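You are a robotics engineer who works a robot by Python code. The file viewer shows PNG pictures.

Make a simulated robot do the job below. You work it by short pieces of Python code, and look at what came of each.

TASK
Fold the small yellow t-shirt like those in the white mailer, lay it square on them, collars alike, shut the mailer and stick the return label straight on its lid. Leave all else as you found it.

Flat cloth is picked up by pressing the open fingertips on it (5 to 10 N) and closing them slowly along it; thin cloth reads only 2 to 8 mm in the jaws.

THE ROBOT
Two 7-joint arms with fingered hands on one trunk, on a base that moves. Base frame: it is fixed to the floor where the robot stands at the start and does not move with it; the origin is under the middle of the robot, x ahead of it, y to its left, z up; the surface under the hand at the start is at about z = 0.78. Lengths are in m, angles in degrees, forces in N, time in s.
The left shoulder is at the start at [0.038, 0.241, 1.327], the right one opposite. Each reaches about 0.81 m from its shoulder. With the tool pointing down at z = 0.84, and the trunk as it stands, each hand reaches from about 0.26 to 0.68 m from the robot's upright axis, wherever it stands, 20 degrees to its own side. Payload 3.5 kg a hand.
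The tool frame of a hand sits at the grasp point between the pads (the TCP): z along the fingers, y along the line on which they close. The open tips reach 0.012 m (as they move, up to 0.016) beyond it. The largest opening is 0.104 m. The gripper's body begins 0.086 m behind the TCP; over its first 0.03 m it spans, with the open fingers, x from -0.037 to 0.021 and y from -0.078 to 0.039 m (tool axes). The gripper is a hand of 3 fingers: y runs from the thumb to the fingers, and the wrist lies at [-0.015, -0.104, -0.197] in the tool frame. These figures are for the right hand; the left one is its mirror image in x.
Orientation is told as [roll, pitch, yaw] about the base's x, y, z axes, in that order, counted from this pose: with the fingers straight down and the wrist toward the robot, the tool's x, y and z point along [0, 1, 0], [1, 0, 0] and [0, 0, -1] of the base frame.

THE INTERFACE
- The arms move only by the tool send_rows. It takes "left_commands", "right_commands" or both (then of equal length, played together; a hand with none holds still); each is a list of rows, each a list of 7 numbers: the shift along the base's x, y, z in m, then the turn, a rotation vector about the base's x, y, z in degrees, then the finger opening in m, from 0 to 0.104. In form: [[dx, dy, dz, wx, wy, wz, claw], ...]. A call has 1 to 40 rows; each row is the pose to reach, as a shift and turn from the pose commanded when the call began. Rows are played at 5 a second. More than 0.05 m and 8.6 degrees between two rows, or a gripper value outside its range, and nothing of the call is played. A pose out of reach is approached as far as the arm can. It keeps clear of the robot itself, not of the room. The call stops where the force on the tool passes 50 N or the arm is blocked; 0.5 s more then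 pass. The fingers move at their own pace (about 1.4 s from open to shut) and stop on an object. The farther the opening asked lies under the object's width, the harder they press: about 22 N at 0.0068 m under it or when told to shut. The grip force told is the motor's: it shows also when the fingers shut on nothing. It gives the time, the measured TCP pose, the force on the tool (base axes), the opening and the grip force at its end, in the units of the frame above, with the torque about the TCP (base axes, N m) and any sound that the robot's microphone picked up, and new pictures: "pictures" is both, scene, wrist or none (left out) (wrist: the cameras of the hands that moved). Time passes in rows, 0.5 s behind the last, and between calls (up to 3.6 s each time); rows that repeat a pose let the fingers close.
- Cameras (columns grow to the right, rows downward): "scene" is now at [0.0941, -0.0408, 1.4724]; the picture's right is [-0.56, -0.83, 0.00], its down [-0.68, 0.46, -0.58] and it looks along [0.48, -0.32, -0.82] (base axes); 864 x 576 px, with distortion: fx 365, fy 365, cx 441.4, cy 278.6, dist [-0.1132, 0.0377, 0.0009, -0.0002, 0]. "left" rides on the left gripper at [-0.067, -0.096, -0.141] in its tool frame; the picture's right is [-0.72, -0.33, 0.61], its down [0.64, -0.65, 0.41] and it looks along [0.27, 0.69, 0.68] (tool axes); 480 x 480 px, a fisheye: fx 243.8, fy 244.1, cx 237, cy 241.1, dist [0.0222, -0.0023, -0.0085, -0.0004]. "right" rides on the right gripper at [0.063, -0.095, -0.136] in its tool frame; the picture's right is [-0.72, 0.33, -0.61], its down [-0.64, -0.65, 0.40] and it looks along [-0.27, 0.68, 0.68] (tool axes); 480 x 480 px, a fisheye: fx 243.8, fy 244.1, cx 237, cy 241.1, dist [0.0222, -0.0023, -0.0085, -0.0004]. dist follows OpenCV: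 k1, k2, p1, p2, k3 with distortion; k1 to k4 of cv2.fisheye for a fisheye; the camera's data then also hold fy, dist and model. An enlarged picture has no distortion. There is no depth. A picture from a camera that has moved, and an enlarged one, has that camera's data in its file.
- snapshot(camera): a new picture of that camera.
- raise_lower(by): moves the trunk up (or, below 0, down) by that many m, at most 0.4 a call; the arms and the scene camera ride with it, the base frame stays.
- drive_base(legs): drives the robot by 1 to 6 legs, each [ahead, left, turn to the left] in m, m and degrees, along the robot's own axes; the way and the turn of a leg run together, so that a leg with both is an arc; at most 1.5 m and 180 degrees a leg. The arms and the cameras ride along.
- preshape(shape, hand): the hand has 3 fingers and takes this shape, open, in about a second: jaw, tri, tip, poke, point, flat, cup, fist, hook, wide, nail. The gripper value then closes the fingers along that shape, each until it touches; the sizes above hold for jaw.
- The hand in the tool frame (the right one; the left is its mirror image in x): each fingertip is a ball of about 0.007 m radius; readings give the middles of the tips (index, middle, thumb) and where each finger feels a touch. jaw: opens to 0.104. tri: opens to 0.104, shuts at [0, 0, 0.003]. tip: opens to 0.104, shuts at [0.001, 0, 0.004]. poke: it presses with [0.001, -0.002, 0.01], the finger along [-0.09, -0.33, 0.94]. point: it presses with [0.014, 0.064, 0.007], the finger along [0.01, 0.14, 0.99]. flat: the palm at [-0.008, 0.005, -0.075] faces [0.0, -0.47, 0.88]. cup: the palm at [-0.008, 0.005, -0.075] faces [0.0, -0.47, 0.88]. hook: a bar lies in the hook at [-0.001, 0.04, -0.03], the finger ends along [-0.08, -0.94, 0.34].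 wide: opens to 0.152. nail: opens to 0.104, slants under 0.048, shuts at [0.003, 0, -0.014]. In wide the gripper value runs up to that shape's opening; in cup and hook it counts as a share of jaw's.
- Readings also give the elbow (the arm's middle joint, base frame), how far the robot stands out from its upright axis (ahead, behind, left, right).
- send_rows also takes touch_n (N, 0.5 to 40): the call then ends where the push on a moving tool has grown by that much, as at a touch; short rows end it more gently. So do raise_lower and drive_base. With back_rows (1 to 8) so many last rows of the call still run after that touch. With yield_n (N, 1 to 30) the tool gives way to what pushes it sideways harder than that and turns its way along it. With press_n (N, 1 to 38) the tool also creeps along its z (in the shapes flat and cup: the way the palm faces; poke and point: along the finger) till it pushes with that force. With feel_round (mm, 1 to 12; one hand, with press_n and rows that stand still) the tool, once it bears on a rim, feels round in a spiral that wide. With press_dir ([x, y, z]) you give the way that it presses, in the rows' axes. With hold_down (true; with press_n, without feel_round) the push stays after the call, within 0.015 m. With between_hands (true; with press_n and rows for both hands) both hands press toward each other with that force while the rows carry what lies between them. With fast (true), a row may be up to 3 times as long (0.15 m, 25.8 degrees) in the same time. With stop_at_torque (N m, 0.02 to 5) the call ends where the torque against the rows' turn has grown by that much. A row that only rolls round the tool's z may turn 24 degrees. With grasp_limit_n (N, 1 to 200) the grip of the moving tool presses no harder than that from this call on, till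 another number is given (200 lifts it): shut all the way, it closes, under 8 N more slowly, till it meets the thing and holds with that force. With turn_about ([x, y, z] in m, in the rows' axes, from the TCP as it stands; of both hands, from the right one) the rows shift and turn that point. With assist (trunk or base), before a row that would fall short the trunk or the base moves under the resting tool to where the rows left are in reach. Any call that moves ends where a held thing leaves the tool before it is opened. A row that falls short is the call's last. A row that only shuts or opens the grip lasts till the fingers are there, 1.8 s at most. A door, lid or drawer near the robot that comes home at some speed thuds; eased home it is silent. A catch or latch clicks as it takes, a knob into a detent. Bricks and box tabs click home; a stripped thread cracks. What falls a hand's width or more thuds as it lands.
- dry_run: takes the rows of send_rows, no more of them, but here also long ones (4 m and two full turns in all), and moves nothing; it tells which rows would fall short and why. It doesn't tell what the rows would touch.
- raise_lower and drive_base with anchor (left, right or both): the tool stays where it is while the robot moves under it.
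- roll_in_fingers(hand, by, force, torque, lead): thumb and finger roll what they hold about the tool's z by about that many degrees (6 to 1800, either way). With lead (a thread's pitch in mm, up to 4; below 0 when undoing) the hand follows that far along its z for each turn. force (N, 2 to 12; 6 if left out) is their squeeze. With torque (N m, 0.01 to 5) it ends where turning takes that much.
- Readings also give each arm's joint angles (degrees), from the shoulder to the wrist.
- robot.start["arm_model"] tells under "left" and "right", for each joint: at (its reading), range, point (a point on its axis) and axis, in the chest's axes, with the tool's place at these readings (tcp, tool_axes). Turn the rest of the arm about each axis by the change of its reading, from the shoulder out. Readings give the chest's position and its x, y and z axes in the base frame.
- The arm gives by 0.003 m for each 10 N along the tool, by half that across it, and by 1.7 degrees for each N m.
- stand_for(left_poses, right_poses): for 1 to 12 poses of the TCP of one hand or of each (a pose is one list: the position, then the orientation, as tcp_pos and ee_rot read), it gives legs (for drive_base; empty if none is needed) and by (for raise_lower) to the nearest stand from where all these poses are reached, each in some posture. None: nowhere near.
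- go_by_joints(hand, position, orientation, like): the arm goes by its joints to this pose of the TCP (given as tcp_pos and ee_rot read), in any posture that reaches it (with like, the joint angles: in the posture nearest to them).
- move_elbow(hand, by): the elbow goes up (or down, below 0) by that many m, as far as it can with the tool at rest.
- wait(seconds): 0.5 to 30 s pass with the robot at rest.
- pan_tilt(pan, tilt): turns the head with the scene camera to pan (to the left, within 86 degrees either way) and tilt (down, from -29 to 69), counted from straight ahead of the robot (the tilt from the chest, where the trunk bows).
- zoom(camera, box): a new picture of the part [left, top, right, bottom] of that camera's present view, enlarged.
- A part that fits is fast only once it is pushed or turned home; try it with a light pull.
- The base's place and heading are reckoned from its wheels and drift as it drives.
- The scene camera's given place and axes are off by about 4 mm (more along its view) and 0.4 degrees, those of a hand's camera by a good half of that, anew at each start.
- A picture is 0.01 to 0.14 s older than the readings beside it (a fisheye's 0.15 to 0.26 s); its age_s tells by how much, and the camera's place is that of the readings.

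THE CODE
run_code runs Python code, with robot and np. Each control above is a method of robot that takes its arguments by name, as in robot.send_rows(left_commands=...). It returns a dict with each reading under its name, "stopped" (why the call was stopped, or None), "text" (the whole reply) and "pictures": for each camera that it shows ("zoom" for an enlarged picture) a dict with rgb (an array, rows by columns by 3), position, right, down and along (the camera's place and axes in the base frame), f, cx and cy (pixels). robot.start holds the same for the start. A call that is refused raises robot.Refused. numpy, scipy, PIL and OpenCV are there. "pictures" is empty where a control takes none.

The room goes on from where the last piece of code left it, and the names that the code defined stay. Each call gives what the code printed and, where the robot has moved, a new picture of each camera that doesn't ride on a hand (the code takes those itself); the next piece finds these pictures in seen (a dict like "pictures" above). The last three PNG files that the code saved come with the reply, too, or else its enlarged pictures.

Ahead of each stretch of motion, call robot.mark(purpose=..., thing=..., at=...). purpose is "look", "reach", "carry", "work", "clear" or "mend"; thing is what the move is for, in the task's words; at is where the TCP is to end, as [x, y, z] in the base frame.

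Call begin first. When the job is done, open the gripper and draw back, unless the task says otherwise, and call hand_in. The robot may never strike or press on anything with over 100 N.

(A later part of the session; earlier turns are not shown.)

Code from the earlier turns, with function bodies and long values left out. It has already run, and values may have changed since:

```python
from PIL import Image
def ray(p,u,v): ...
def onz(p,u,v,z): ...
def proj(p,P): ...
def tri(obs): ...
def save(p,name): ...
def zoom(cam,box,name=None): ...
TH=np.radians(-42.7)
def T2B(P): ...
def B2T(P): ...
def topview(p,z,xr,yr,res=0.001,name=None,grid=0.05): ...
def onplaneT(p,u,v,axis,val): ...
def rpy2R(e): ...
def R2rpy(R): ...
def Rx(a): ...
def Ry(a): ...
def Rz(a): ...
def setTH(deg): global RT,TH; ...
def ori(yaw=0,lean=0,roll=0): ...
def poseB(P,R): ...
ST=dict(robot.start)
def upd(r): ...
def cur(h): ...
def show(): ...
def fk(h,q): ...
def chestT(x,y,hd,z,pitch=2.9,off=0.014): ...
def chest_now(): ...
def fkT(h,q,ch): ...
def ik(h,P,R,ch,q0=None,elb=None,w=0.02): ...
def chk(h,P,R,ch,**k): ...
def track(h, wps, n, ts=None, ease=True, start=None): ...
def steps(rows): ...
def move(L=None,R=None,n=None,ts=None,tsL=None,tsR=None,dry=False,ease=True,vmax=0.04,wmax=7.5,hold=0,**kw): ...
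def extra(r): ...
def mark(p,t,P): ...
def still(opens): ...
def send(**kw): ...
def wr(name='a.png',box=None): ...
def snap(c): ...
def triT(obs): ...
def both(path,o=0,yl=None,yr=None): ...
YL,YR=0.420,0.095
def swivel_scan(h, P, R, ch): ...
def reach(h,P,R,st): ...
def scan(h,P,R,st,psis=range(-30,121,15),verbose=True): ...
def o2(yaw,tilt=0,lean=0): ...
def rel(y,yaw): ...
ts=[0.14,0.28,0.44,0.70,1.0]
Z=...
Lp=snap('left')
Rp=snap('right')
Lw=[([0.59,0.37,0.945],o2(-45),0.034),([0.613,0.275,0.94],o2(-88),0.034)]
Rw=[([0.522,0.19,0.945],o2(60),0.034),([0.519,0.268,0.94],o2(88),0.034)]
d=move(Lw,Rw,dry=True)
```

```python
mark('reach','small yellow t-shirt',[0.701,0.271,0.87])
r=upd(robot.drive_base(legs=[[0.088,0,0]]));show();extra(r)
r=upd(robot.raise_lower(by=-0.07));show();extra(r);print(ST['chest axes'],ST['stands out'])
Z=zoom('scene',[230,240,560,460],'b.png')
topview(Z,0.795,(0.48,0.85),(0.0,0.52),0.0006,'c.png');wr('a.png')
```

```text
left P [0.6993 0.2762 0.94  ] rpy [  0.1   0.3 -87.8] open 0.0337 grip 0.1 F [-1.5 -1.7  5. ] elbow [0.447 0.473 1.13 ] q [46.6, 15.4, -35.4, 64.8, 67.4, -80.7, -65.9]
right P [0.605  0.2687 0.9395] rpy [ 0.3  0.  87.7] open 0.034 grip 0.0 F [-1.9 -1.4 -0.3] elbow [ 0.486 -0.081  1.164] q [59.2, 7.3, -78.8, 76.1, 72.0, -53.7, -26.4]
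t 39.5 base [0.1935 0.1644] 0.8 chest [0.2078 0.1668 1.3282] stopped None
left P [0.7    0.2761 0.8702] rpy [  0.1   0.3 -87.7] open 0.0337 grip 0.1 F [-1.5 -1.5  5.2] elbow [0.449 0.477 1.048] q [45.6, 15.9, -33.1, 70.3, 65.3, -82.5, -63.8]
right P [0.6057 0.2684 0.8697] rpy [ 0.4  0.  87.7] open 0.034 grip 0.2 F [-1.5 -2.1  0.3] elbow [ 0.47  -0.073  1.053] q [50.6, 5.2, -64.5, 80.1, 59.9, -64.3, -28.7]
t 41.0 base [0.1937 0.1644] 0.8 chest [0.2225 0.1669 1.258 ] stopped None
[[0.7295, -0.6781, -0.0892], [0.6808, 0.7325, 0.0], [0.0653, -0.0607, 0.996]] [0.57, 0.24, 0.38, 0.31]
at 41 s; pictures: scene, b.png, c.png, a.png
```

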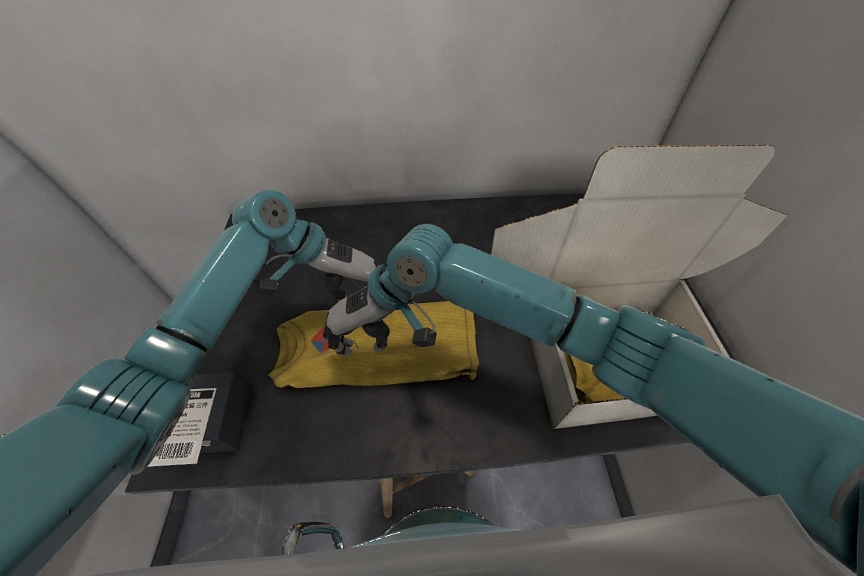

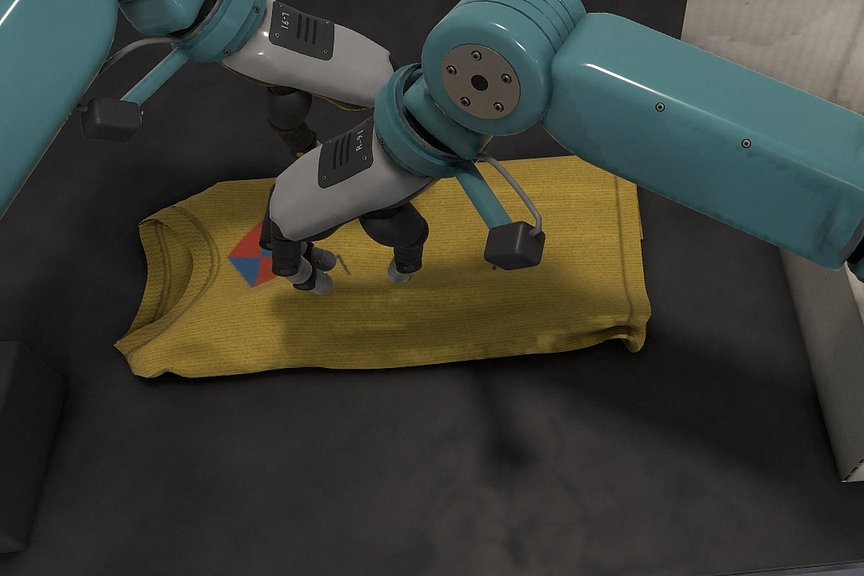

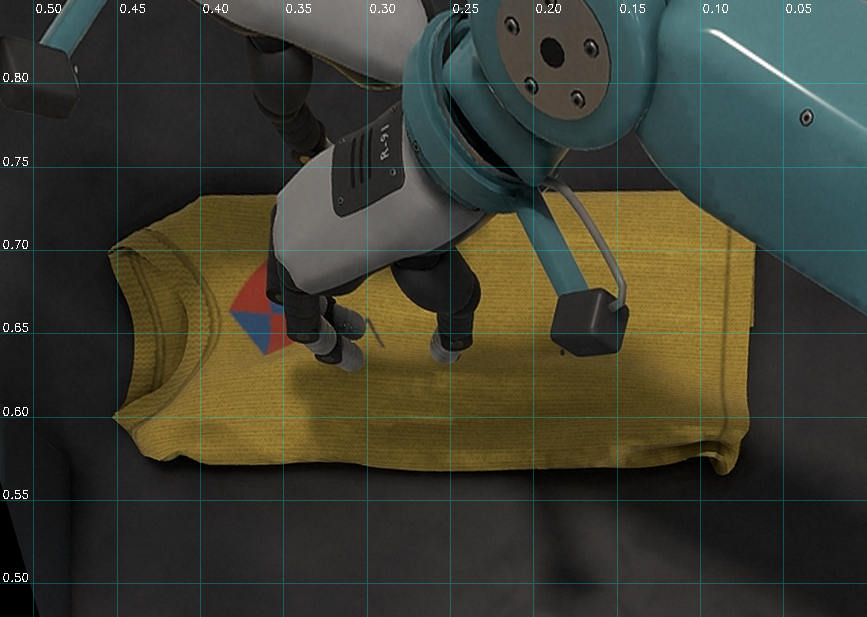

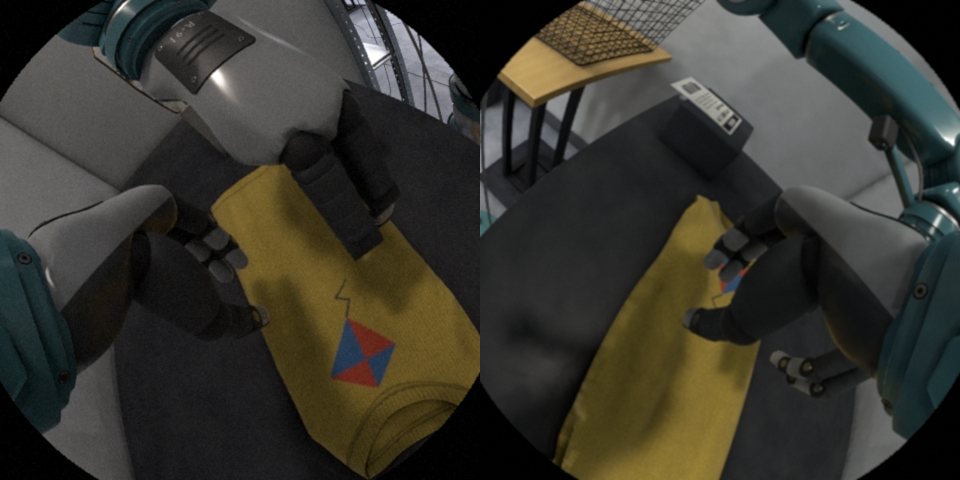

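```python
Lw=[([0.697,0.270,0.83],o2(-89),0.036),([0.697,0.270,0.801],o2(-89),0.036)]
Rw=[([0.606,0.270,0.83],o2(89),0.036),([0.606,0.270,0.801],o2(89),0.036)]
d=move(Lw,Rw,dry=True,n=6)
if 'every row' in d['text']:
    mark('reach','small yellow t-shirt',[0.697,0.270,0.797])
    r=move(Lw,Rw,n=6)
    wr('a.png',[130,180,330,380]);print(ST['left_fingertips'],ST['right_fingertips'])
```

```text
6 rows every row is in reach
left fingertips at the last pose, as now bent (base frame): [[0.671, -0.296, 0.796], [0.684, -0.308, 0.796], [0.709, -0.264, 0.797]]
right fingertips at the last pose, as now bent (base frame): [[0.638, -0.199, 0.797], [0.65, -0.21, 0.797], [0.609, -0.238, 0.798]]
6 rows
left P [0.697  0.2701 0.8006] rpy [ -0.1  -0.2 -88.9] open 0.035 grip 0.0 F [-1.2 -1.6  5.8] elbow [0.446 0.456 1.038] q [43.9, 12.0, -34.2, 57.0, 65.0, -74.9, -75.0]
right P [0.6057 0.27   0.8002] rpy [ 0.1  0.1 88.7] open 0.036 grip 0.0 F [-2.2 -1.5  1.4] elbow [ 0.453 -0.057  1.037] q [46.5, 2.2, -66.2, 67.8, 60.5, -56.2, -39.2]
t 42.7 base [0.1937 0.1644] 0.8 chest [0.2228 0.1669 1.2578] stopped None
  > left joints allow a turn about the tool's z of: [30.0, -80.0]
  > right joints allow a turn about the tool's z of: [70.0, -40.0]
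[[-0.0052, 0.0243, 0.004], [0.0107, 0.025, 0.004], [0.0002, -0.026, 0.0026]] [[0.0056, 0.0256, 0.0049], [-0.0109, 0.0243, 0.0038], [0.0004, -0.0258, 0.0027]]
at 43 s; pictures: scene, a.png
```

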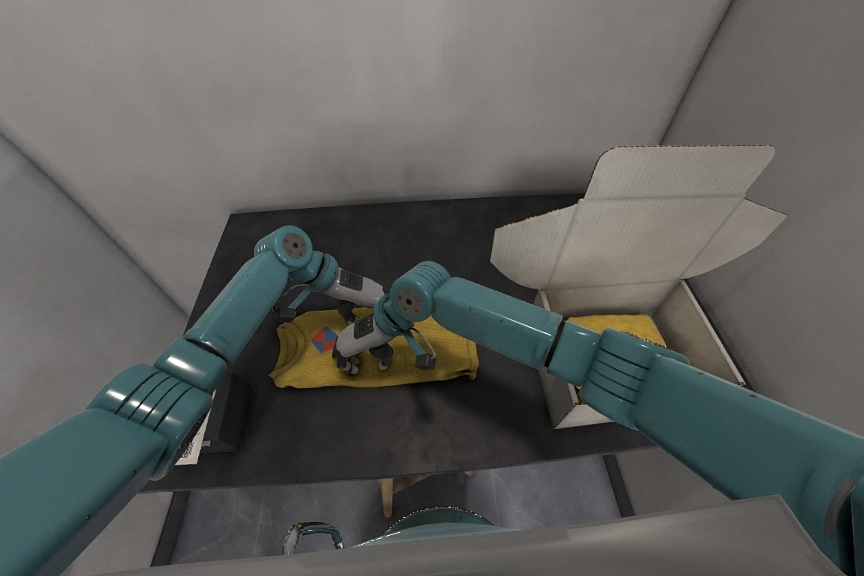

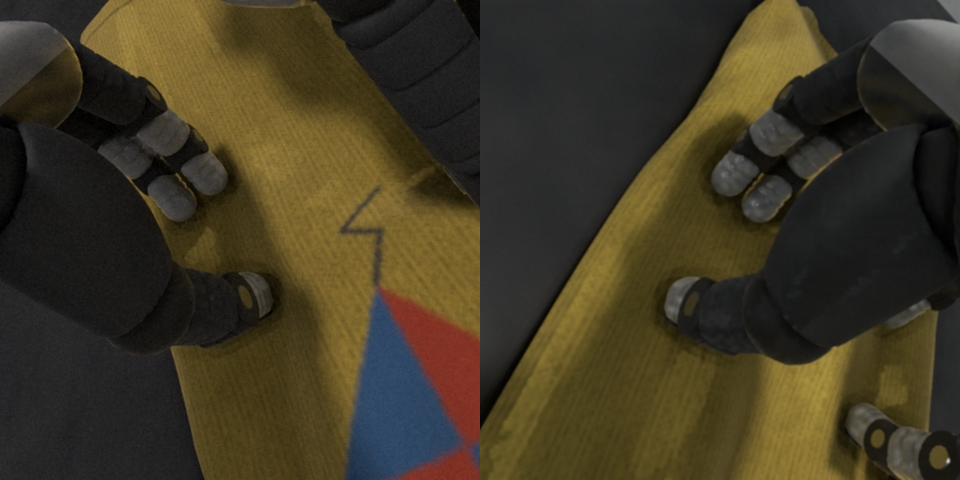

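```python
mark('work','small yellow t-shirt',[0.697,0.270,0.795])
r=send(left_commands=still([0.036]*4),right_commands=still([0.036]*4),press_n=9)
print([k for k in r.keys()])
```

```text
left P [0.6961 0.2699 0.7976] rpy [  0.   -0.2 -89. ] open 0.035 grip 0.1 F [-1.2 -1.1  6.2] elbow [0.446 0.456 1.038] q [43.8, 11.9, -34.2, 56.4, 65.0, -74.5, -75.4]
right P [0.6062 0.2713 0.7948] rpy [-0.1 -0.2 88.7] open 0.0353 grip 0.1 F [-3.5 -1.5  8.8] elbow [ 0.452 -0.054  1.036] q [46.2, 1.6, -66.1, 66.3, 60.8, -55.1, -40.5]
t 44.0 base [0.1937 0.1644] 0.8 chest [0.2222 0.1667 1.2579] stopped None
  > left_mean force: [-1.89, 0.03, 6.06]
  > right_mean force: [-2.75, 0.44, 4.84]
  > left joints allow a turn about the tool's z of: [20.0, -80.0]
  > right joints allow a turn about the tool's z of: [70.0, -40.0]
['stopped', 'text', 'time_s', 'left_tcp_pos', 'left_ee_rot', 'left_wrist_force', 'left_mean force', 'left_torque', 'left_opening', 'left_finger_force', 'left_shape', 'left_fingertips', 'left_joint angles', 'left_elbow', 'right_tcp_pos', 'right_ee_rot', 'right_wrist_force', 'right_mean force', 'right_torque', 'right_opening', 'right_finger_force', 'right_shape', 'right_fingertips', 'right_joint angles', 'right_elbow', "left joints allow a turn about the tool's z of", "right joints allow a turn about the tool's z of", 'trunk travel left (down, up)', 'robot x, y, heading', 'stands out', 'chest position', 'chest axes', 'head pan, tilt', 'pictures']
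at 44 s; pictures: scene
```

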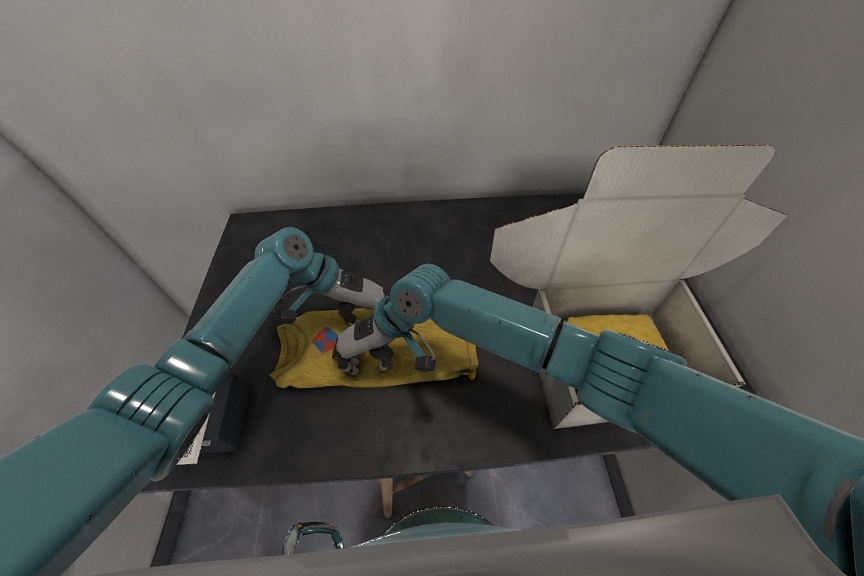

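```python
r=send(left_commands=still([0.036]*4),press_n=13)
```

```text
left P [0.6967 0.2696 0.7949] rpy [  0.1  -0.2 -89. ] open 0.035 grip 0.0 F [-1.8  0.3 13.6] elbow [0.446 0.454 1.038] q [43.9, 11.6, -34.2, 55.4, 65.0, -74.1, -76.2]
right P [0.6062 0.271  0.7949] rpy [-0.2 -0.2 88.8] open 0.0353 grip 0.0 F [-3.  -3.1  8.3] elbow [ 0.452 -0.054  1.036] q [46.1, 1.7, -66.1, 66.3, 60.8, -55.1, -40.6]
t 45.6 base [0.1937 0.1644] 0.8 chest [0.2217 0.1666 1.258 ] stopped None
  > left_mean force: [-1.75, 0.74, 9.94]
  > right_mean force: [-3.99, 0.19, 8.43]
  > left joints allow a turn about the tool's z of: [20.0, -80.0]
at 46 s; pictures: scene
```

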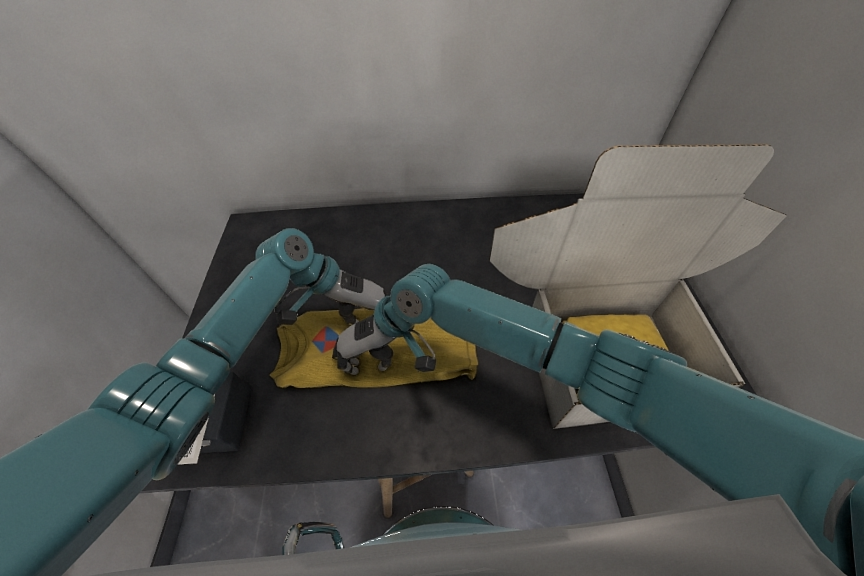

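```python
ops=list(np.linspace(0.036,0,8)[1:])+[0]
rows=[[0,0,-0.0007*(i+1)/len(ops),0,0,0,float(o)] for i,o in enumerate(ops)]
r=send(left_commands=rows,right_commands=rows)
print(ST['left_fingertips'],ST['right_fingertips'])
wr('a.png',[130,180,330,380]);Z=zoom('scene',[260,260,500,420],'b.png')
topview(Z,0.795,(0.48,0.85),(0.0,0.52),0.0006,'c.png')
```

```text
left P [0.6967 0.2689 0.7946] rpy [  0.   -0.5 -89. ] open 0.0076 grip 21.6 F [-2.3 -1.9 12.3] elbow [0.446 0.454 1.038] q [44.0, 11.5, -34.1, 55.1, 65.2, -74.0, -76.5]
right P [0.6059 0.2718 0.7942] rpy [-0.1 -0.3 88.8] open 0.0116 grip 22.1 F [-1.2 -0.7  7. ] elbow [ 0.452 -0.053  1.036] q [46.1, 1.5, -66.1, 66.0, 60.9, -55.0, -40.8]
t 48.0 base [0.1937 0.1644] 0.8 chest [0.2218 0.1668 1.2579] stopped None
  > left joints allow a turn about the tool's z of: [20.0, -80.0]
  > right joints allow a turn about the tool's z of: [70.0, -40.0]
[[-0.004, 0.0092, 0.0036], [0.011, 0.0097, 0.0033], [-0.002, -0.0064, 0.0011]] [[0.0062, 0.0124, 0.0028], [-0.0114, 0.0125, 0.0022], [0.0015, -0.0054, -0.0006]]
at 48 s; pictures: scene, a.png, b.png, c.png
```

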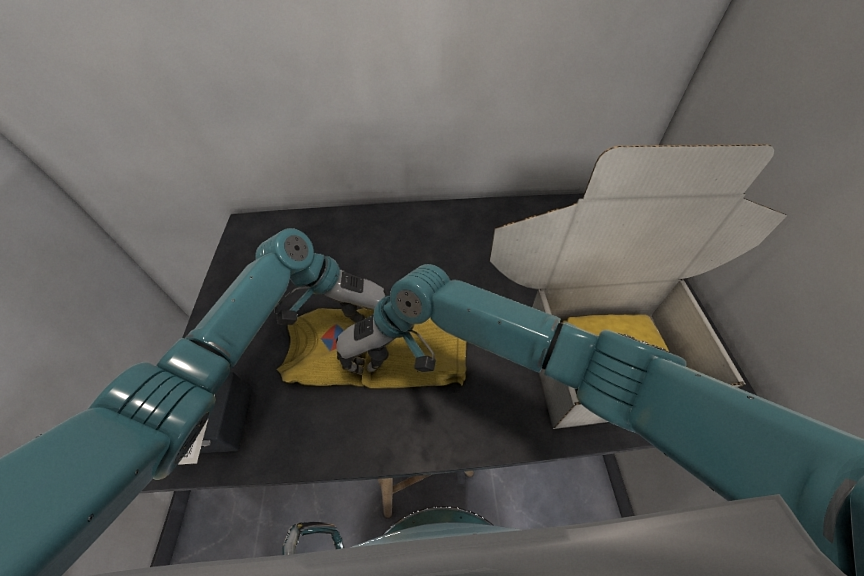

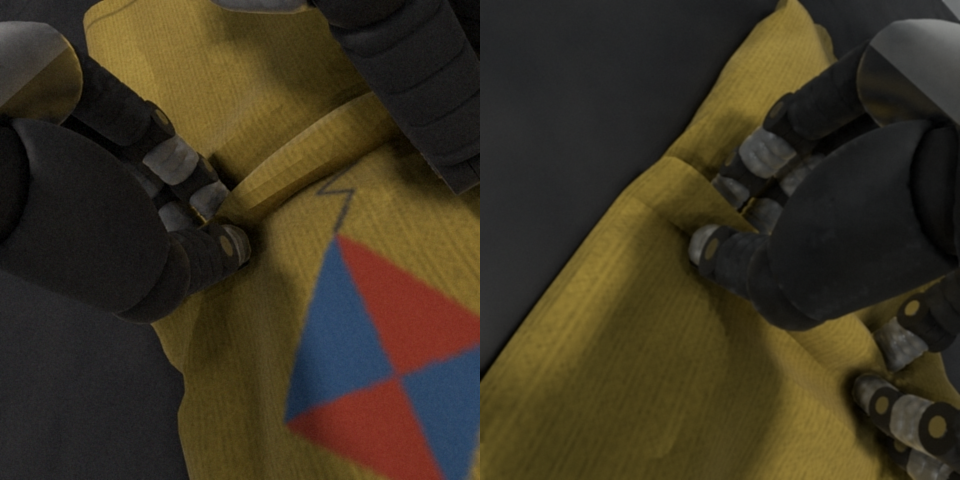

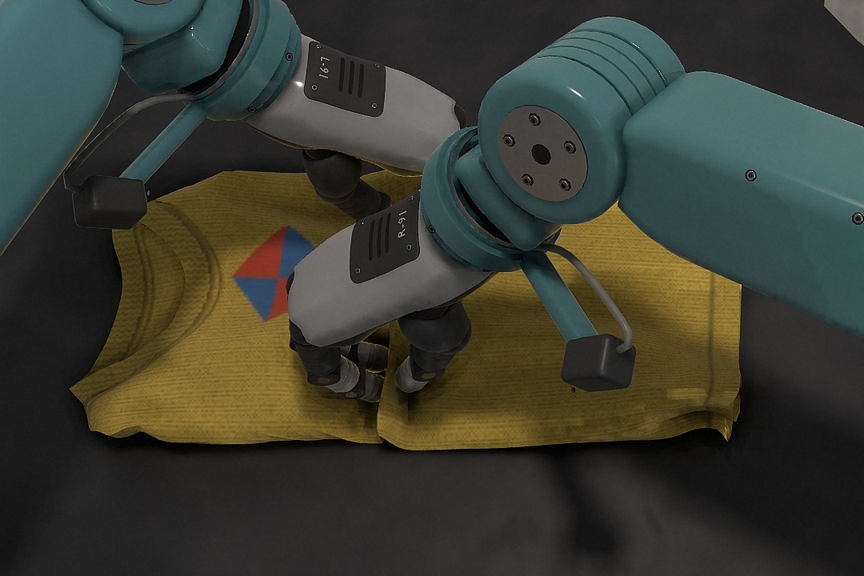

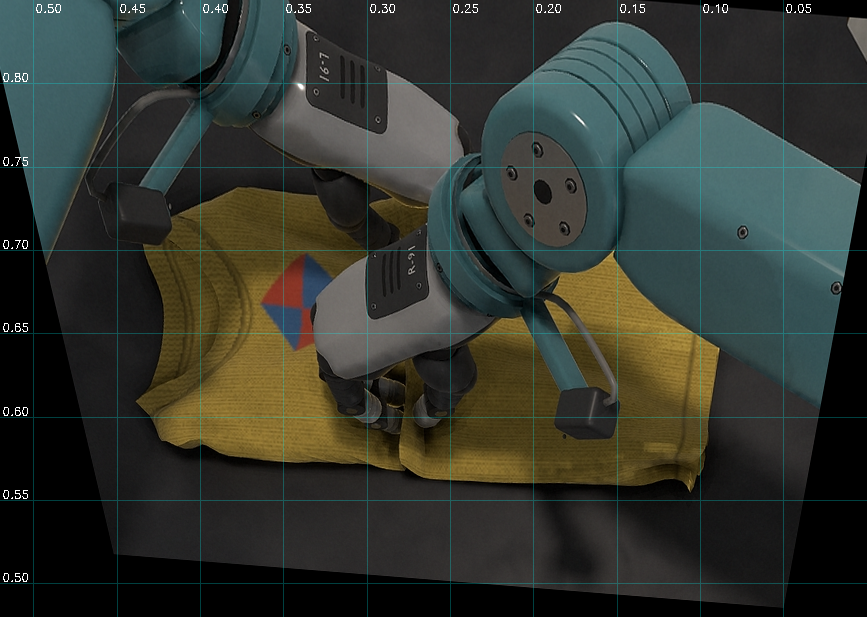

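```python
def chB(x,y,hd): return chestT(x,y,hd,1.258,5.1,0.029)
cB=chB(0.19,0.02,-20)
scan('left',[0.605,-0.10,1.125],o2(-85,25),cB);scan('right',[0.514,-0.10,1.125],o2(85,25),cB)
scan('left',[0.624,-0.09,1.02],o2(-85,18),cB);scan('right',[0.533,-0.09,1.02],o2(85,18),cB)
scan('left',[0.624,-0.26,0.84],o2(-80,12),cB);scan('right',[0.533,-0.26,0.84],o2(85,8,-10),cB)
b=ST['robot x, y, heading'];bT=B2T([b[0],b[1],0]);hd=b[2]-np.degrees(TH)
def pre(P,R,to=(0.19,0.02,-20)):
    D=Rz(hd-to[2]);return D@(np.array(P)-[to[0],to[1],0])+[bT[0],bT[1],0],D@R
PL,RL=pre([0.605,-0.098,1.125],o2(-85,25));PR,RR=pre([0.514,-0.102,1.125],o2(85,25))
print(PL,PR,R2rpy(RL),R2rpy(RR))
Lw=[([0.695,0.270,0.85],o2(-89),0),([0.680,0.268,0.98],o2(-87,10),0),(PL,RL,0)]
Rw=[([0.604,0.270,0.85],o2(89),0),([0.589,0.264,0.98],o2(88,10),0),(PR,RR,0)]
d=move(Lw,Rw,dry=True,n=18,ts=[0.2,0.55,1])
```

```text
left [ 0.605 -0.1    1.125] d 0.31 wrist [0.53 0.01 1.31] psi [30, 45, 60, 75, 90, 105, 120]
     psi 30 elbow [0.55 0.16 1.07] q [  54.    6.  -36.  127.   33. -111.  -10.]
right [ 0.514 -0.1    1.125] d 0.29 wrist [ 0.44 -0.21  1.31] psi [15, 30, 45, 60, 75, 90, 105, 120]
     psi 15 elbow [ 0.36 -0.3   1.05] q [  48.    3.  -28.  132.   61. -112.  -33.]
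left [ 0.624 -0.09   1.02 ] d 0.33 wrist [0.57 0.02 1.21] psi [-15, 0, 15, 30, 45, 60, 75, 90, 105, 120]
     psi 15 elbow [0.47 0.18 1.  ] q [  33.    3.  -27.  122.   26. -101.  -28.]
right [ 0.533 -0.09   1.02 ] d 0.33 wrist [ 0.48 -0.2   1.21] psi [0, 15, 30, 45, 60, 75, 90, 105, 120]
     psi 15 elbow [ 0.31 -0.27  1.  ] q [  33.    2.  -31.  123.   50. -106.  -48.]
left [ 0.624 -0.26   0.84 ] d 0.52 wrist [ 0.58 -0.15  1.03] psi [-15, 0, 15, 30, 45, 60, 75, 90, 105, 120]
     psi 15 elbow [0.45 0.09 1.02] q [ 37. -12. -43.  67.  15. -58. -20.]
right [ 0.533 -0.26   0.84 ] d 0.43 wrist [ 0.51 -0.33  1.05] psi [-15, 0, 15, 30, 45, 60, 75, 90, 105, 120]
     psi 15 elbow [ 0.24 -0.3   0.98] q [  22.   10.  -14.   97.   42. -101.  -83.]
[0.6236 0.2014 1.125 ] [0.54   0.1654 1.125 ] [ 24.9164  -2.1109 -64.6664] [-24.9164  -2.1109 106.2664]
18 rows every row is in reach
left fingertips at the last pose, as now bent (base frame): [[0.586, -0.29, 1.116], [0.6, -0.293, 1.123], [0.593, -0.274, 1.119]]
right fingertips at the last pose, as now bent (base frame): [[0.506, -0.239, 1.116], [0.52, -0.246, 1.123], [0.501, -0.257, 1.119]]
at 48 s; pictures: scene
```

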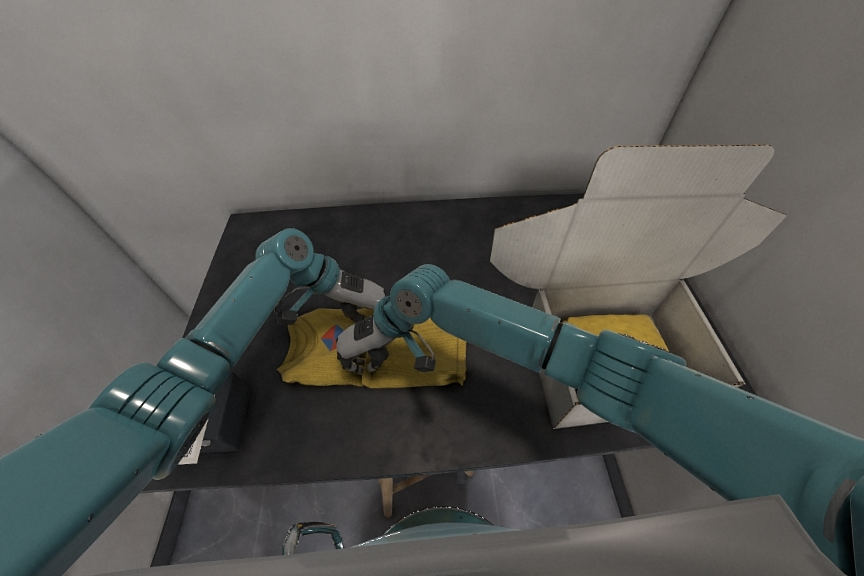

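```python
cB2=chestT(0.19,0.02,-20,1.37,1.8,0.008)
scan('left',[0.605,-0.10,1.125],o2(-85,10),cB2);scan('right',[0.514,-0.10,1.125],o2(85,10),cB2)
PL,RL=pre([0.610,-0.098,1.01],o2(-86,10));PR,RR=pre([0.518,-0.102,1.01],o2(86,10))
Lw=[([0.695,0.271,0.85],o2(-89),0),([0.675,0.262,0.95],o2(-84,5),0),(PL,RL,0)]
Rw=[([0.604,0.269,0.85],o2(89),0),([0.5845,0.252,0.95],o2(93,5),0),(PR,RR,0)]
d=move(Lw,Rw,dry=True,n=15,ts=[0.25,0.65,1])
if 'every row' in d['text']:
    mark('carry','small yellow t-shirt',PL)
    r=move(Lw,Rw,n=15,ts=[0.25,0.65,1])
    wr('a.png');Z=zoom('scene',[280,240,560,460],'b.png')
```

```text
left [ 0.605 -0.1    1.125] d 0.36 wrist [0.58 0.01 1.32] psi [-15, 0, 15, 30, 45, 60, 75, 90, 105, 120]
     psi 15 elbow [0.47 0.17 1.13] q [  33.    2.  -26.  114.   31. -101.  -24.]
right [ 0.514 -0.1    1.125] d 0.35 wrist [ 0.49 -0.21  1.32] psi [15, 30, 45, 60, 75, 90, 105, 120]
     psi 15 elbow [ 0.3  -0.27  1.12] q [  32.    2.  -28.  116.   55. -110.  -47.]
15 rows every row is in reach
left fingertips at the last pose, as now bent (base frame): [[0.59, -0.291, 1.001], [0.605, -0.295, 1.005], [0.597, -0.276, 1.005]]
right fingertips at the last pose, as now bent (base frame): [[0.509, -0.24, 1.002], [0.524, -0.248, 1.005], [0.504, -0.258, 1.004]]
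15 rows
left P [0.6283 0.2044 1.0061] rpy [  9.9  -0.2 -65.4] open 0.003 grip 21.5 F [-0.8 -1.   3.6] elbow [0.434 0.468 1.031] q [41.5, 14.6, -37.1, 117.5, 41.0, -94.0, -11.9]
right P [0.544  0.1654 1.0053] rpy [ -9.9  -0.2 107.2] open 0.0083 grip 22.0 F [-1.8 -0.7 -0.5] elbow [ 0.472 -0.182  1.088] q [55.2, 25.9, -56.0, 119.3, 74.1, -80.2, -32.4]
t 51.8 base [0.1938 0.1644] 0.8 chest [0.223  0.1672 1.2578] stopped None
  > left joints allow a turn about the tool's z of: [170.0, -80.0]
  > right joints allow a turn about the tool's z of: [100.0, -90.0]
at 53 s; pictures: scene, a.png, b.png
```

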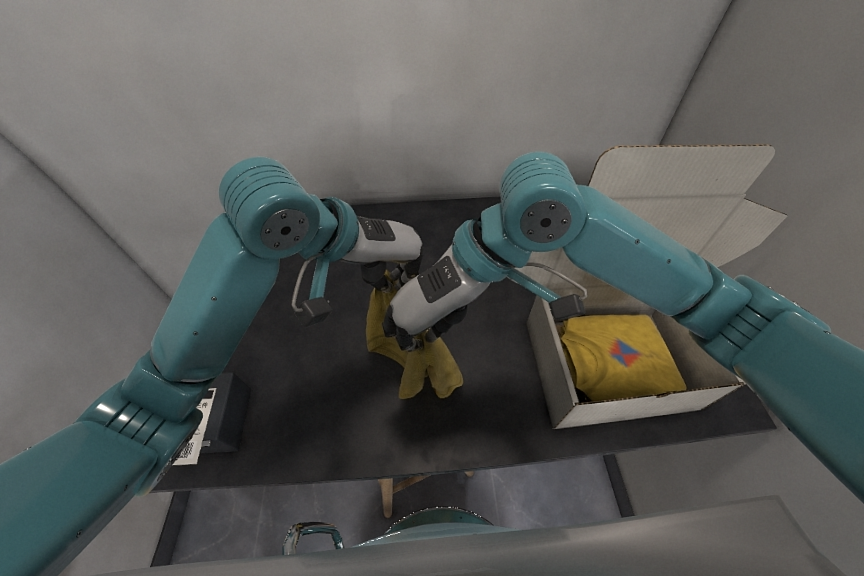

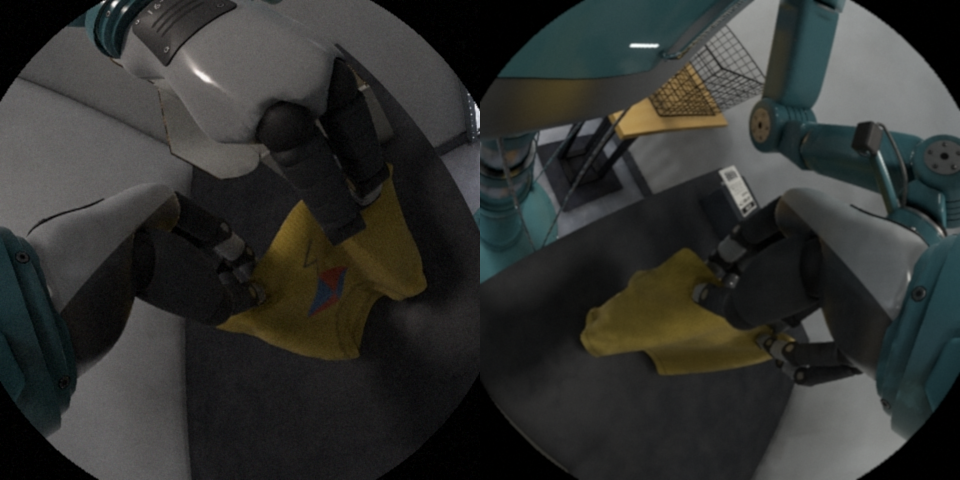

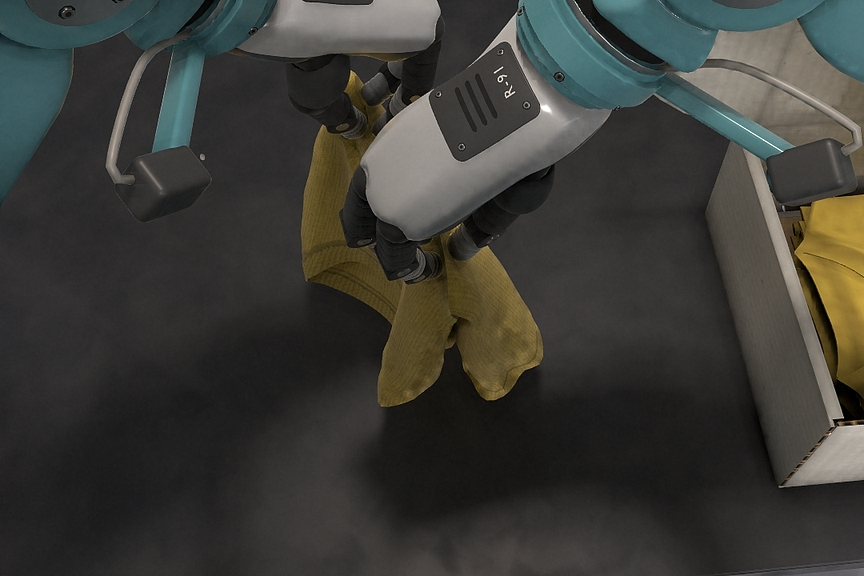

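```python
Lz=zoom('left',[200,150,440,390],'a.png');Rz_=zoom('right',[80,210,320,430],'b.png');Zz=zoom('scene',[355,280,480,410],'c.png')
```

```text
at 55 s; pictures: a.png, b.png, c.png
```

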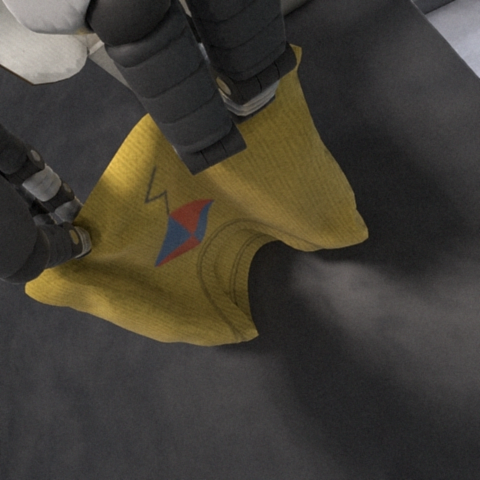

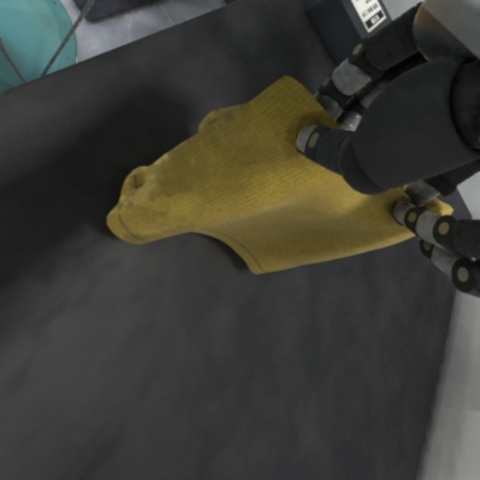

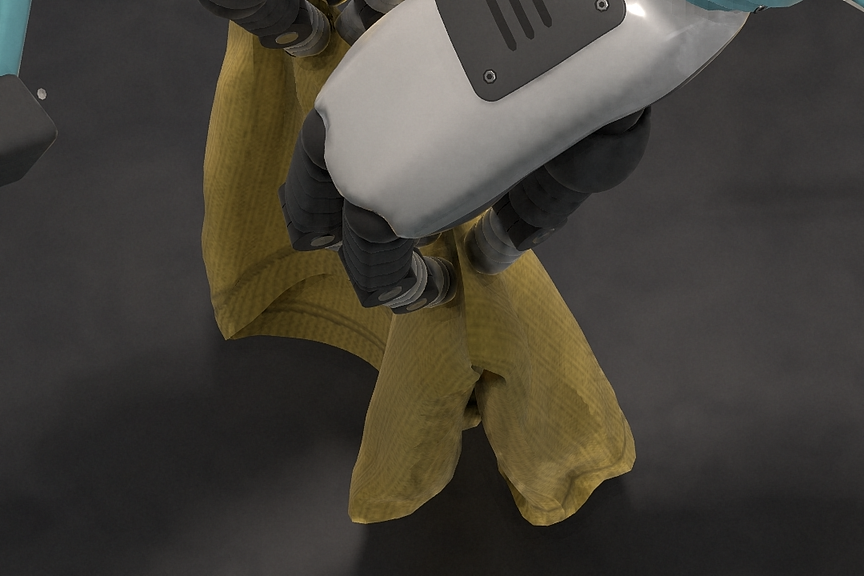

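```python
c0=(cur('left')[0]+cur('right')[0])/2;Dm=Rz(-20.8)
def rep(n,o):
    X,res=triT(o);print(n,X,res,'rel',Dm@(X-c0))
rep('far collar tip',[(Zz,228,339),(Lz,257,334)])
rep('near shoulder',[(Zz,355,521),(Lz,366,236)])
rep('near hem',[(Zz,633,468),(Rz_,135,243)])
rep('near hem2',[(Zz,540,524),(Rz_,128,178)])
rep('ridge near',[(Zz,478,372),(Lz,298,46),(Rz_,287,76)])
rep('ridge far',[(Lz,27,290),(Rz_,452,208)])
for z in(0.80,0.81,0.82): print('far hem',Dm@(onplaneT(Rz_,255,273,2,z)-c0),'mid hem',Dm@(onplaneT(Rz_,200,232,2,z)-c0))
print('hands',Dm@(cur('left')[0]-c0),Dm@(cur('right')[0]-c0))
```

```text
far collar tip [0.6053 0.2598 0.8306] [0.0009 0.0009] rel [ 0.0444  0.0632 -0.1751]
near shoulder [0.5202 0.2086 0.8541] [0.0008 0.0008] rel [-0.0533  0.0456 -0.1516]
near hem [0.5593 0.1106 0.8188] [0.0145 0.0145] rel [-0.0515 -0.0599 -0.1869]
near hem2 [0.5327 0.1429 0.7991] [0.0003 0.0003] rel [-0.0649 -0.0203 -0.2066]
ridge near [0.5072 0.1636 1.002 ] [0.0032 0.0011 0.0024] rel [-0.0814  0.0081 -0.0037]
ridge far [0.6551 0.2315 1.0111] [0.0007 0.0007] rel [0.0809 0.0191 0.0054]
far hem [ 0.0919 -0.0359 -0.2057] mid hem [ 0.0167 -0.0287 -0.2057]
far hem [ 0.0847 -0.0377 -0.1957] mid hem [ 0.0119 -0.0306 -0.1957]
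far hem [ 0.0776 -0.0394 -0.1857] mid hem [ 0.007  -0.0326 -0.1857]
hands [0.0464 0.0033 0.0004] [-0.0464 -0.0033 -0.0004]
at 55 s; pictures: none, as the robot has not moved
```

```python
def baseT():
    b=ST['robot x, y, heading'];p=B2T([b[0],b[1],0]);return p[0],p[1],b[2]-np.degrees(TH)
def leg_to(x,y,hd):
    bx,by,bh=baseT();th=np.radians(hd-bh)
    d=(Rz(-bh)@[x-bx,y-by,0])
    k=1 if abs(th)<1e-4 else (th/2)/np.sin(th/2)
    v=Rz(-np.degrees(th)/2)@d*k
    return [float(v[0]),float(v[1]),float(hd-bh)]
mark('carry','small yellow t-shirt',[0.60,-0.10,1.126])
r=upd(robot.raise_lower(by=0.12));show();extra(r)
e=B2T(ST['right_elbow']);bx,by,bh=baseT()
e2=Rz(-25-bh)@(e-[bx,by,0])+[0.195,0.07,0];print('elbow after',e2)
if e2[1]>-0.375 and cur('left')[0][2]>1.12:
    r=upd(robot.drive_base(legs=[leg_to(0.195,0.07,-25)]));show();extra(r)
    wr('a.png')
```

```text
left P [0.6286 0.2042 1.1255] rpy [  9.8  -0.2 -65.4] open 0.0 grip 22.0 F [-1.5 -2.   3.7] elbow [0.435 0.495 1.182] q [45.6, 20.2, -44.5, 112.6, 46.9, -85.8, -8.1]
right P [0.5442 0.165  1.1245] rpy [-10.1  -0.1 107.2] open 0.0083 grip 22.0 F [-1.1 -1.2 -0.7] elbow [ 0.459 -0.183  1.221] q [54.9, 26.3, -58.1, 114.7, 76.3, -77.6, -35.4]
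t 56.9 base [0.1939 0.1644] 0.8 chest [0.2024 0.1667 1.378 ] stopped None
elbow after [ 0.2826 -0.3577  1.221 ]
left P [ 0.6003 -0.0859  1.1261] rpy [  9.9   0.  -91.1] open 0.0 grip 21.5 F [-1.9 -0.8  3.9] elbow [0.553 0.261 1.183] q [45.6, 20.2, -44.5, 112.5, 46.9, -85.9, -8.0]
right P [ 0.5072 -0.0843  1.1253] rpy [-10.2  -0.3  81.5] open 0.0079 grip 21.6 F [-1.7 -1.4 -0.9] elbow [ 0.28  -0.36   1.221] q [54.9, 26.3, -58.1, 114.7, 76.3, -77.6, -35.4]
t 58.6 base [0.1917 0.0735] -24.9 chest [0.1997 0.0651 1.3781] stopped None
at 59 s; pictures: scene, a.png
```

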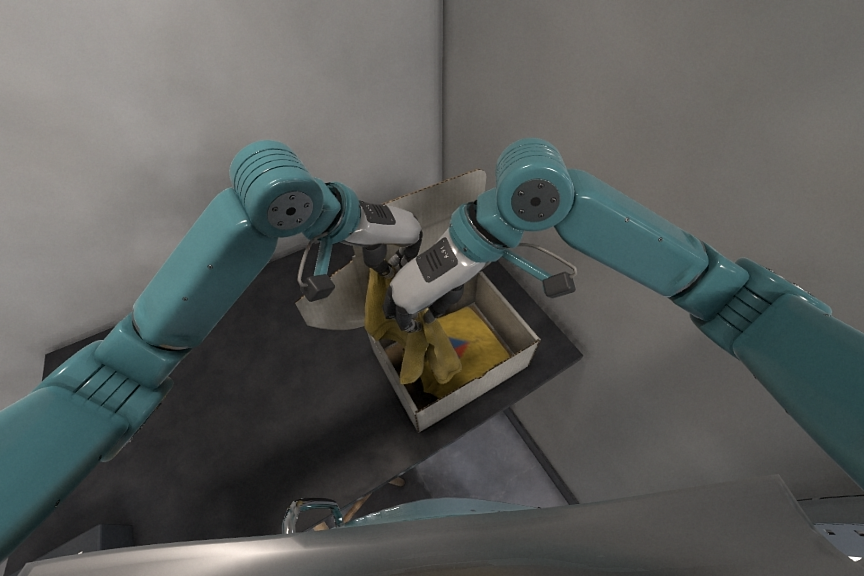

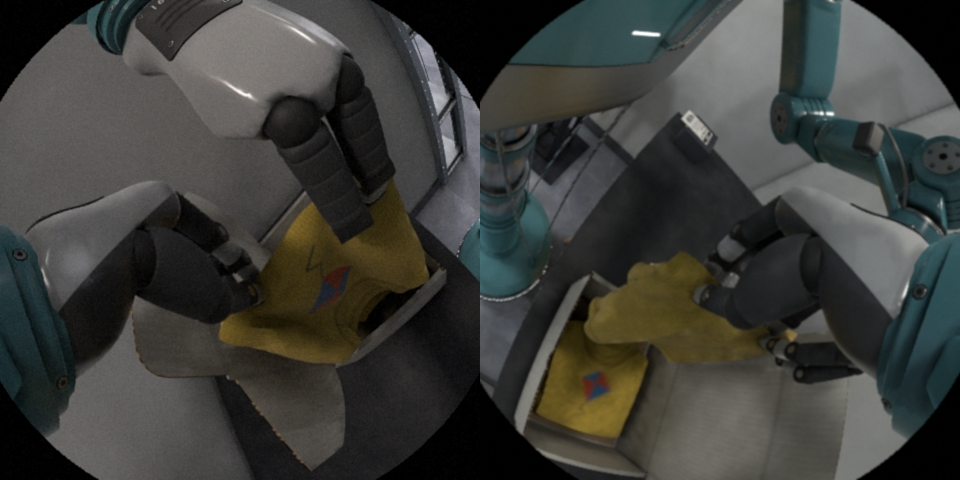

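```python
print(ST['left_fingertips'])
a=zoom('left',[200,240,320,360]);b=zoom('right',[250,300,350,400])
Image.fromarray(np.hstack([a['rgb'],b['rgb']])).save('a.png')
Z=zoom('scene',[330,230,570,440],'b.png')
Lz=zoom('left',[200,150,440,390]);Rz_=zoom('right',[30,230,280,480]);Image.fromarray(np.hstack([Lz['rgb'],Rz_['rgb']])).save('c.png')
```

```text
[[-0.0073, 0.0055, 0.0036], [0.0117, 0.0045, 0.0029], [-0.0005, -0.0079, 0.0036]]
at 61 s; pictures: a.png, b.png, c.png
```

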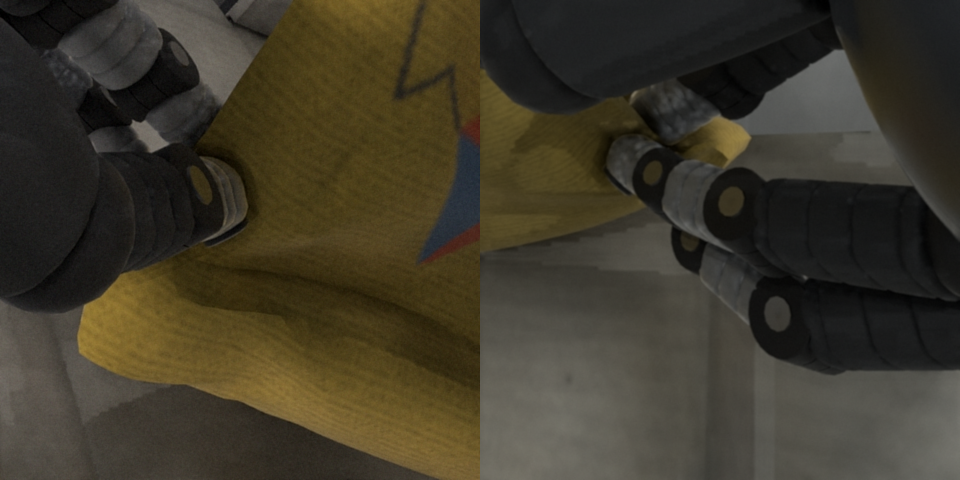

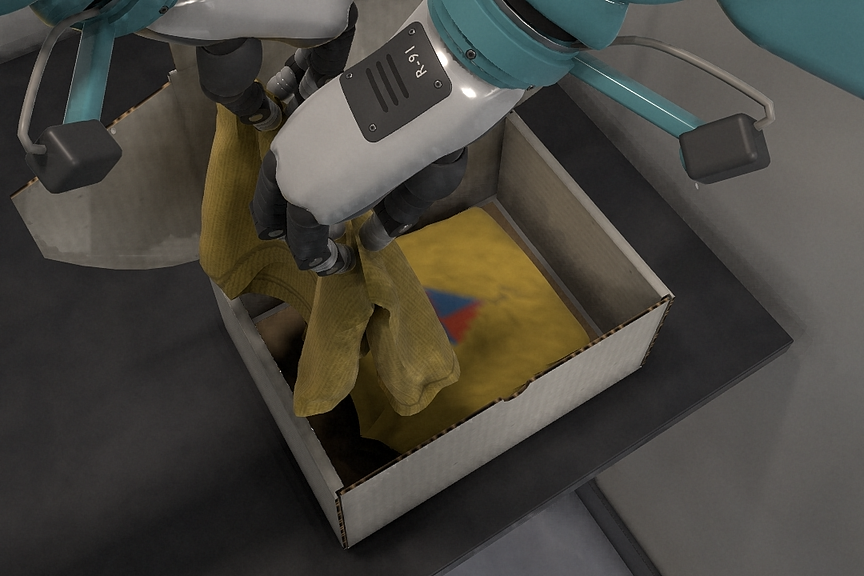

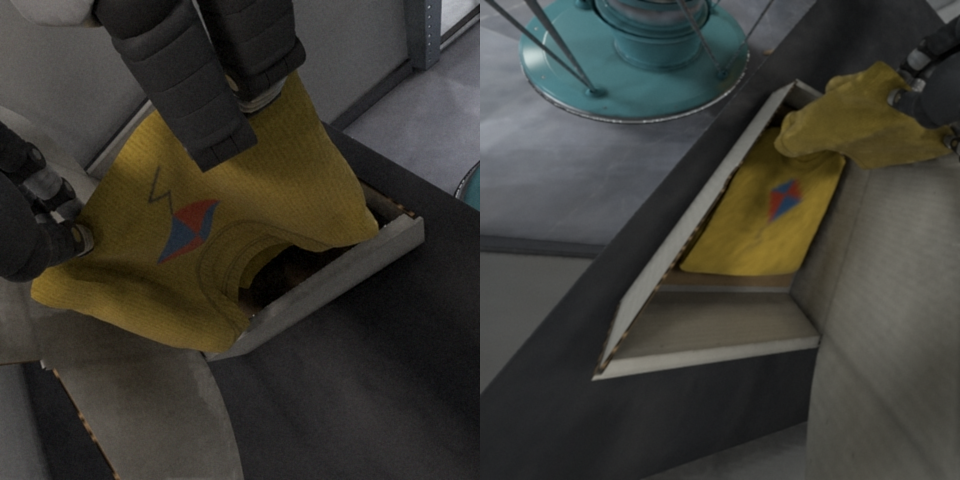

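```python
for n,(u,v) in dict(FLtop=(340,491),FRtop=(673,296),BRtop=(514,108),FLbot=(346,547),FRbot=(642,367)).items(): print(n,onplaneT(Z,u,v,2,0.778 if 'bot' in n else 0.897))
print('pile',onplaneT(Z,480,207,2,0.815),onplaneT(Z,588,342,2,0.812))
print('table corner',onplaneT(Z,793,341,2,0.778),'wall foot',onplaneT(Z,578,492,2,0),onplaneT(Z,650,574,2,0))
c0=(cur('left')[0]+cur('right')[0])/2
print(c0,'collar',triT([(Z,234,299),(Lz,240,345)]),triT([(Z,296,414),(Lz,377,235)]))
```

```text
FLtop [ 0.474  -0.0415  0.897 ]
FRtop [ 0.4754 -0.3156  0.897 ]
BRtop [ 0.6804 -0.3154  0.897 ]
FLbot [ 0.4731 -0.0386  0.778 ]
FRbot [ 0.4746 -0.3151  0.778 ]
pile [ 0.6546 -0.2705  0.815 ] [ 0.5043 -0.276   0.812 ]
table corner [ 0.4292 -0.4389  0.778 ] wall foot [ 0.5663 -0.4505  0.    ] [ 0.4169 -0.471   0.    ]
[ 0.5538 -0.0851  1.1257] collar (array([ 0.654 , -0.0397,  0.8606]), array([0.0031, 0.0031])) (array([ 0.5031, -0.0323,  0.9727]), array([0., 0.]))
at 61 s; pictures: none, as the robot has not moved
```

```python
cC=chestT(0.1917,0.0735,-24.9,1.293,4.0,0.024)
scan('left',[0.624,-0.26,0.845],o2(-82,10,8),cC);scan('right',[0.531,-0.26,0.845],o2(85,6,-8),cC)
Lw=[([0.624,-0.125,1.126],o2(-86,10),0)];Rw=[([0.531,-0.124,1.126],o2(85,10),0)]
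d=move(Lw,Rw,dry=True,n=5)
if 'every row' in d['text']:
    mark('carry','small yellow t-shirt',[0.624,-0.125,1.042])
    r=move(Lw,Rw,n=5)
    r=upd(robot.raise_lower(by=-0.084));show();extra(r)
    Z=zoom('scene',[330,230,570,440],'b.png');wr('a.png')
```

```text
left [ 0.624 -0.26   0.845] d 0.55 wrist [ 0.59 -0.13  1.02] psi [-15, 0, 15, 30, 45, 60, 75, 90, 105, 120]
     psi 15 elbow [0.46 0.12 1.07] q [ 39. -13. -40.  52.  23. -40. -27.]
right [ 0.531 -0.26   0.845] d 0.49 wrist [ 0.52 -0.34  1.05] psi [-30, -15, 0, 15, 30, 45, 60, 75, 90, 105, 120]
     psi 15 elbow [ 0.25 -0.26  1.03] q [ 28.   9. -13.  78.  44. -99. -96.]
5 rows every row is in reach
left fingertips at the last pose, as now bent (base frame): [[0.36, -0.52, 1.121], [0.375, -0.531, 1.125], [0.374, -0.512, 1.123]]
right fingertips at the last pose, as now bent (base frame): [[0.308, -0.442, 1.121], [0.318, -0.455, 1.124], [0.297, -0.458, 1.125]]
5 rows
left P [ 0.6249 -0.1231  1.1259] rpy [ 10.1  -1.  -86. ] open 0.0 grip 22.0 F [-1.6 -0.4  3.4] elbow [0.554 0.226 1.19 ] q [49.0, 14.3, -46.0, 102.8, 41.9, -83.3, -6.1]
right P [ 0.5316 -0.1222  1.1259] rpy [-9.9 -0.7 84.9] open 0.0079 grip 21.7 F [-1.5 -0.3 -0.6] elbow [ 0.279 -0.368  1.231] q [56.6, 27.7, -55.5, 105.6, 83.8, -79.0, -48.3]
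t 62.7 base [0.1917 0.0735] -24.9 chest [0.2004 0.067  1.3781] stopped None
  > left joints allow a turn about the tool's z of: [120.0, -80.0]
  > right joints allow a turn about the tool's z of: [120.0, -90.0]
left P [ 0.6242 -0.1238  1.0424] rpy [  9.8  -0.8 -86. ] open 0.0 grip 22.1 F [-1.3 -0.8  3.7] elbow [0.567 0.227 1.106] q [51.0, 15.5, -47.3, 105.7, 42.3, -83.9, -3.5]
right P [ 0.5317 -0.1224  1.0427] rpy [-10.   -0.6  84.9] open 0.0079 grip 22.2 F [-1.5 -0.5  0.1] elbow [ 0.286 -0.368  1.133] q [55.3, 27.0, -52.2, 108.9, 81.3, -81.8, -46.5]
t 64.5 base [0.1917 0.0735] -24.9 chest [0.2119 0.0616 1.2947] stopped None
at 65 s; pictures: scene, b.png, a.png
```

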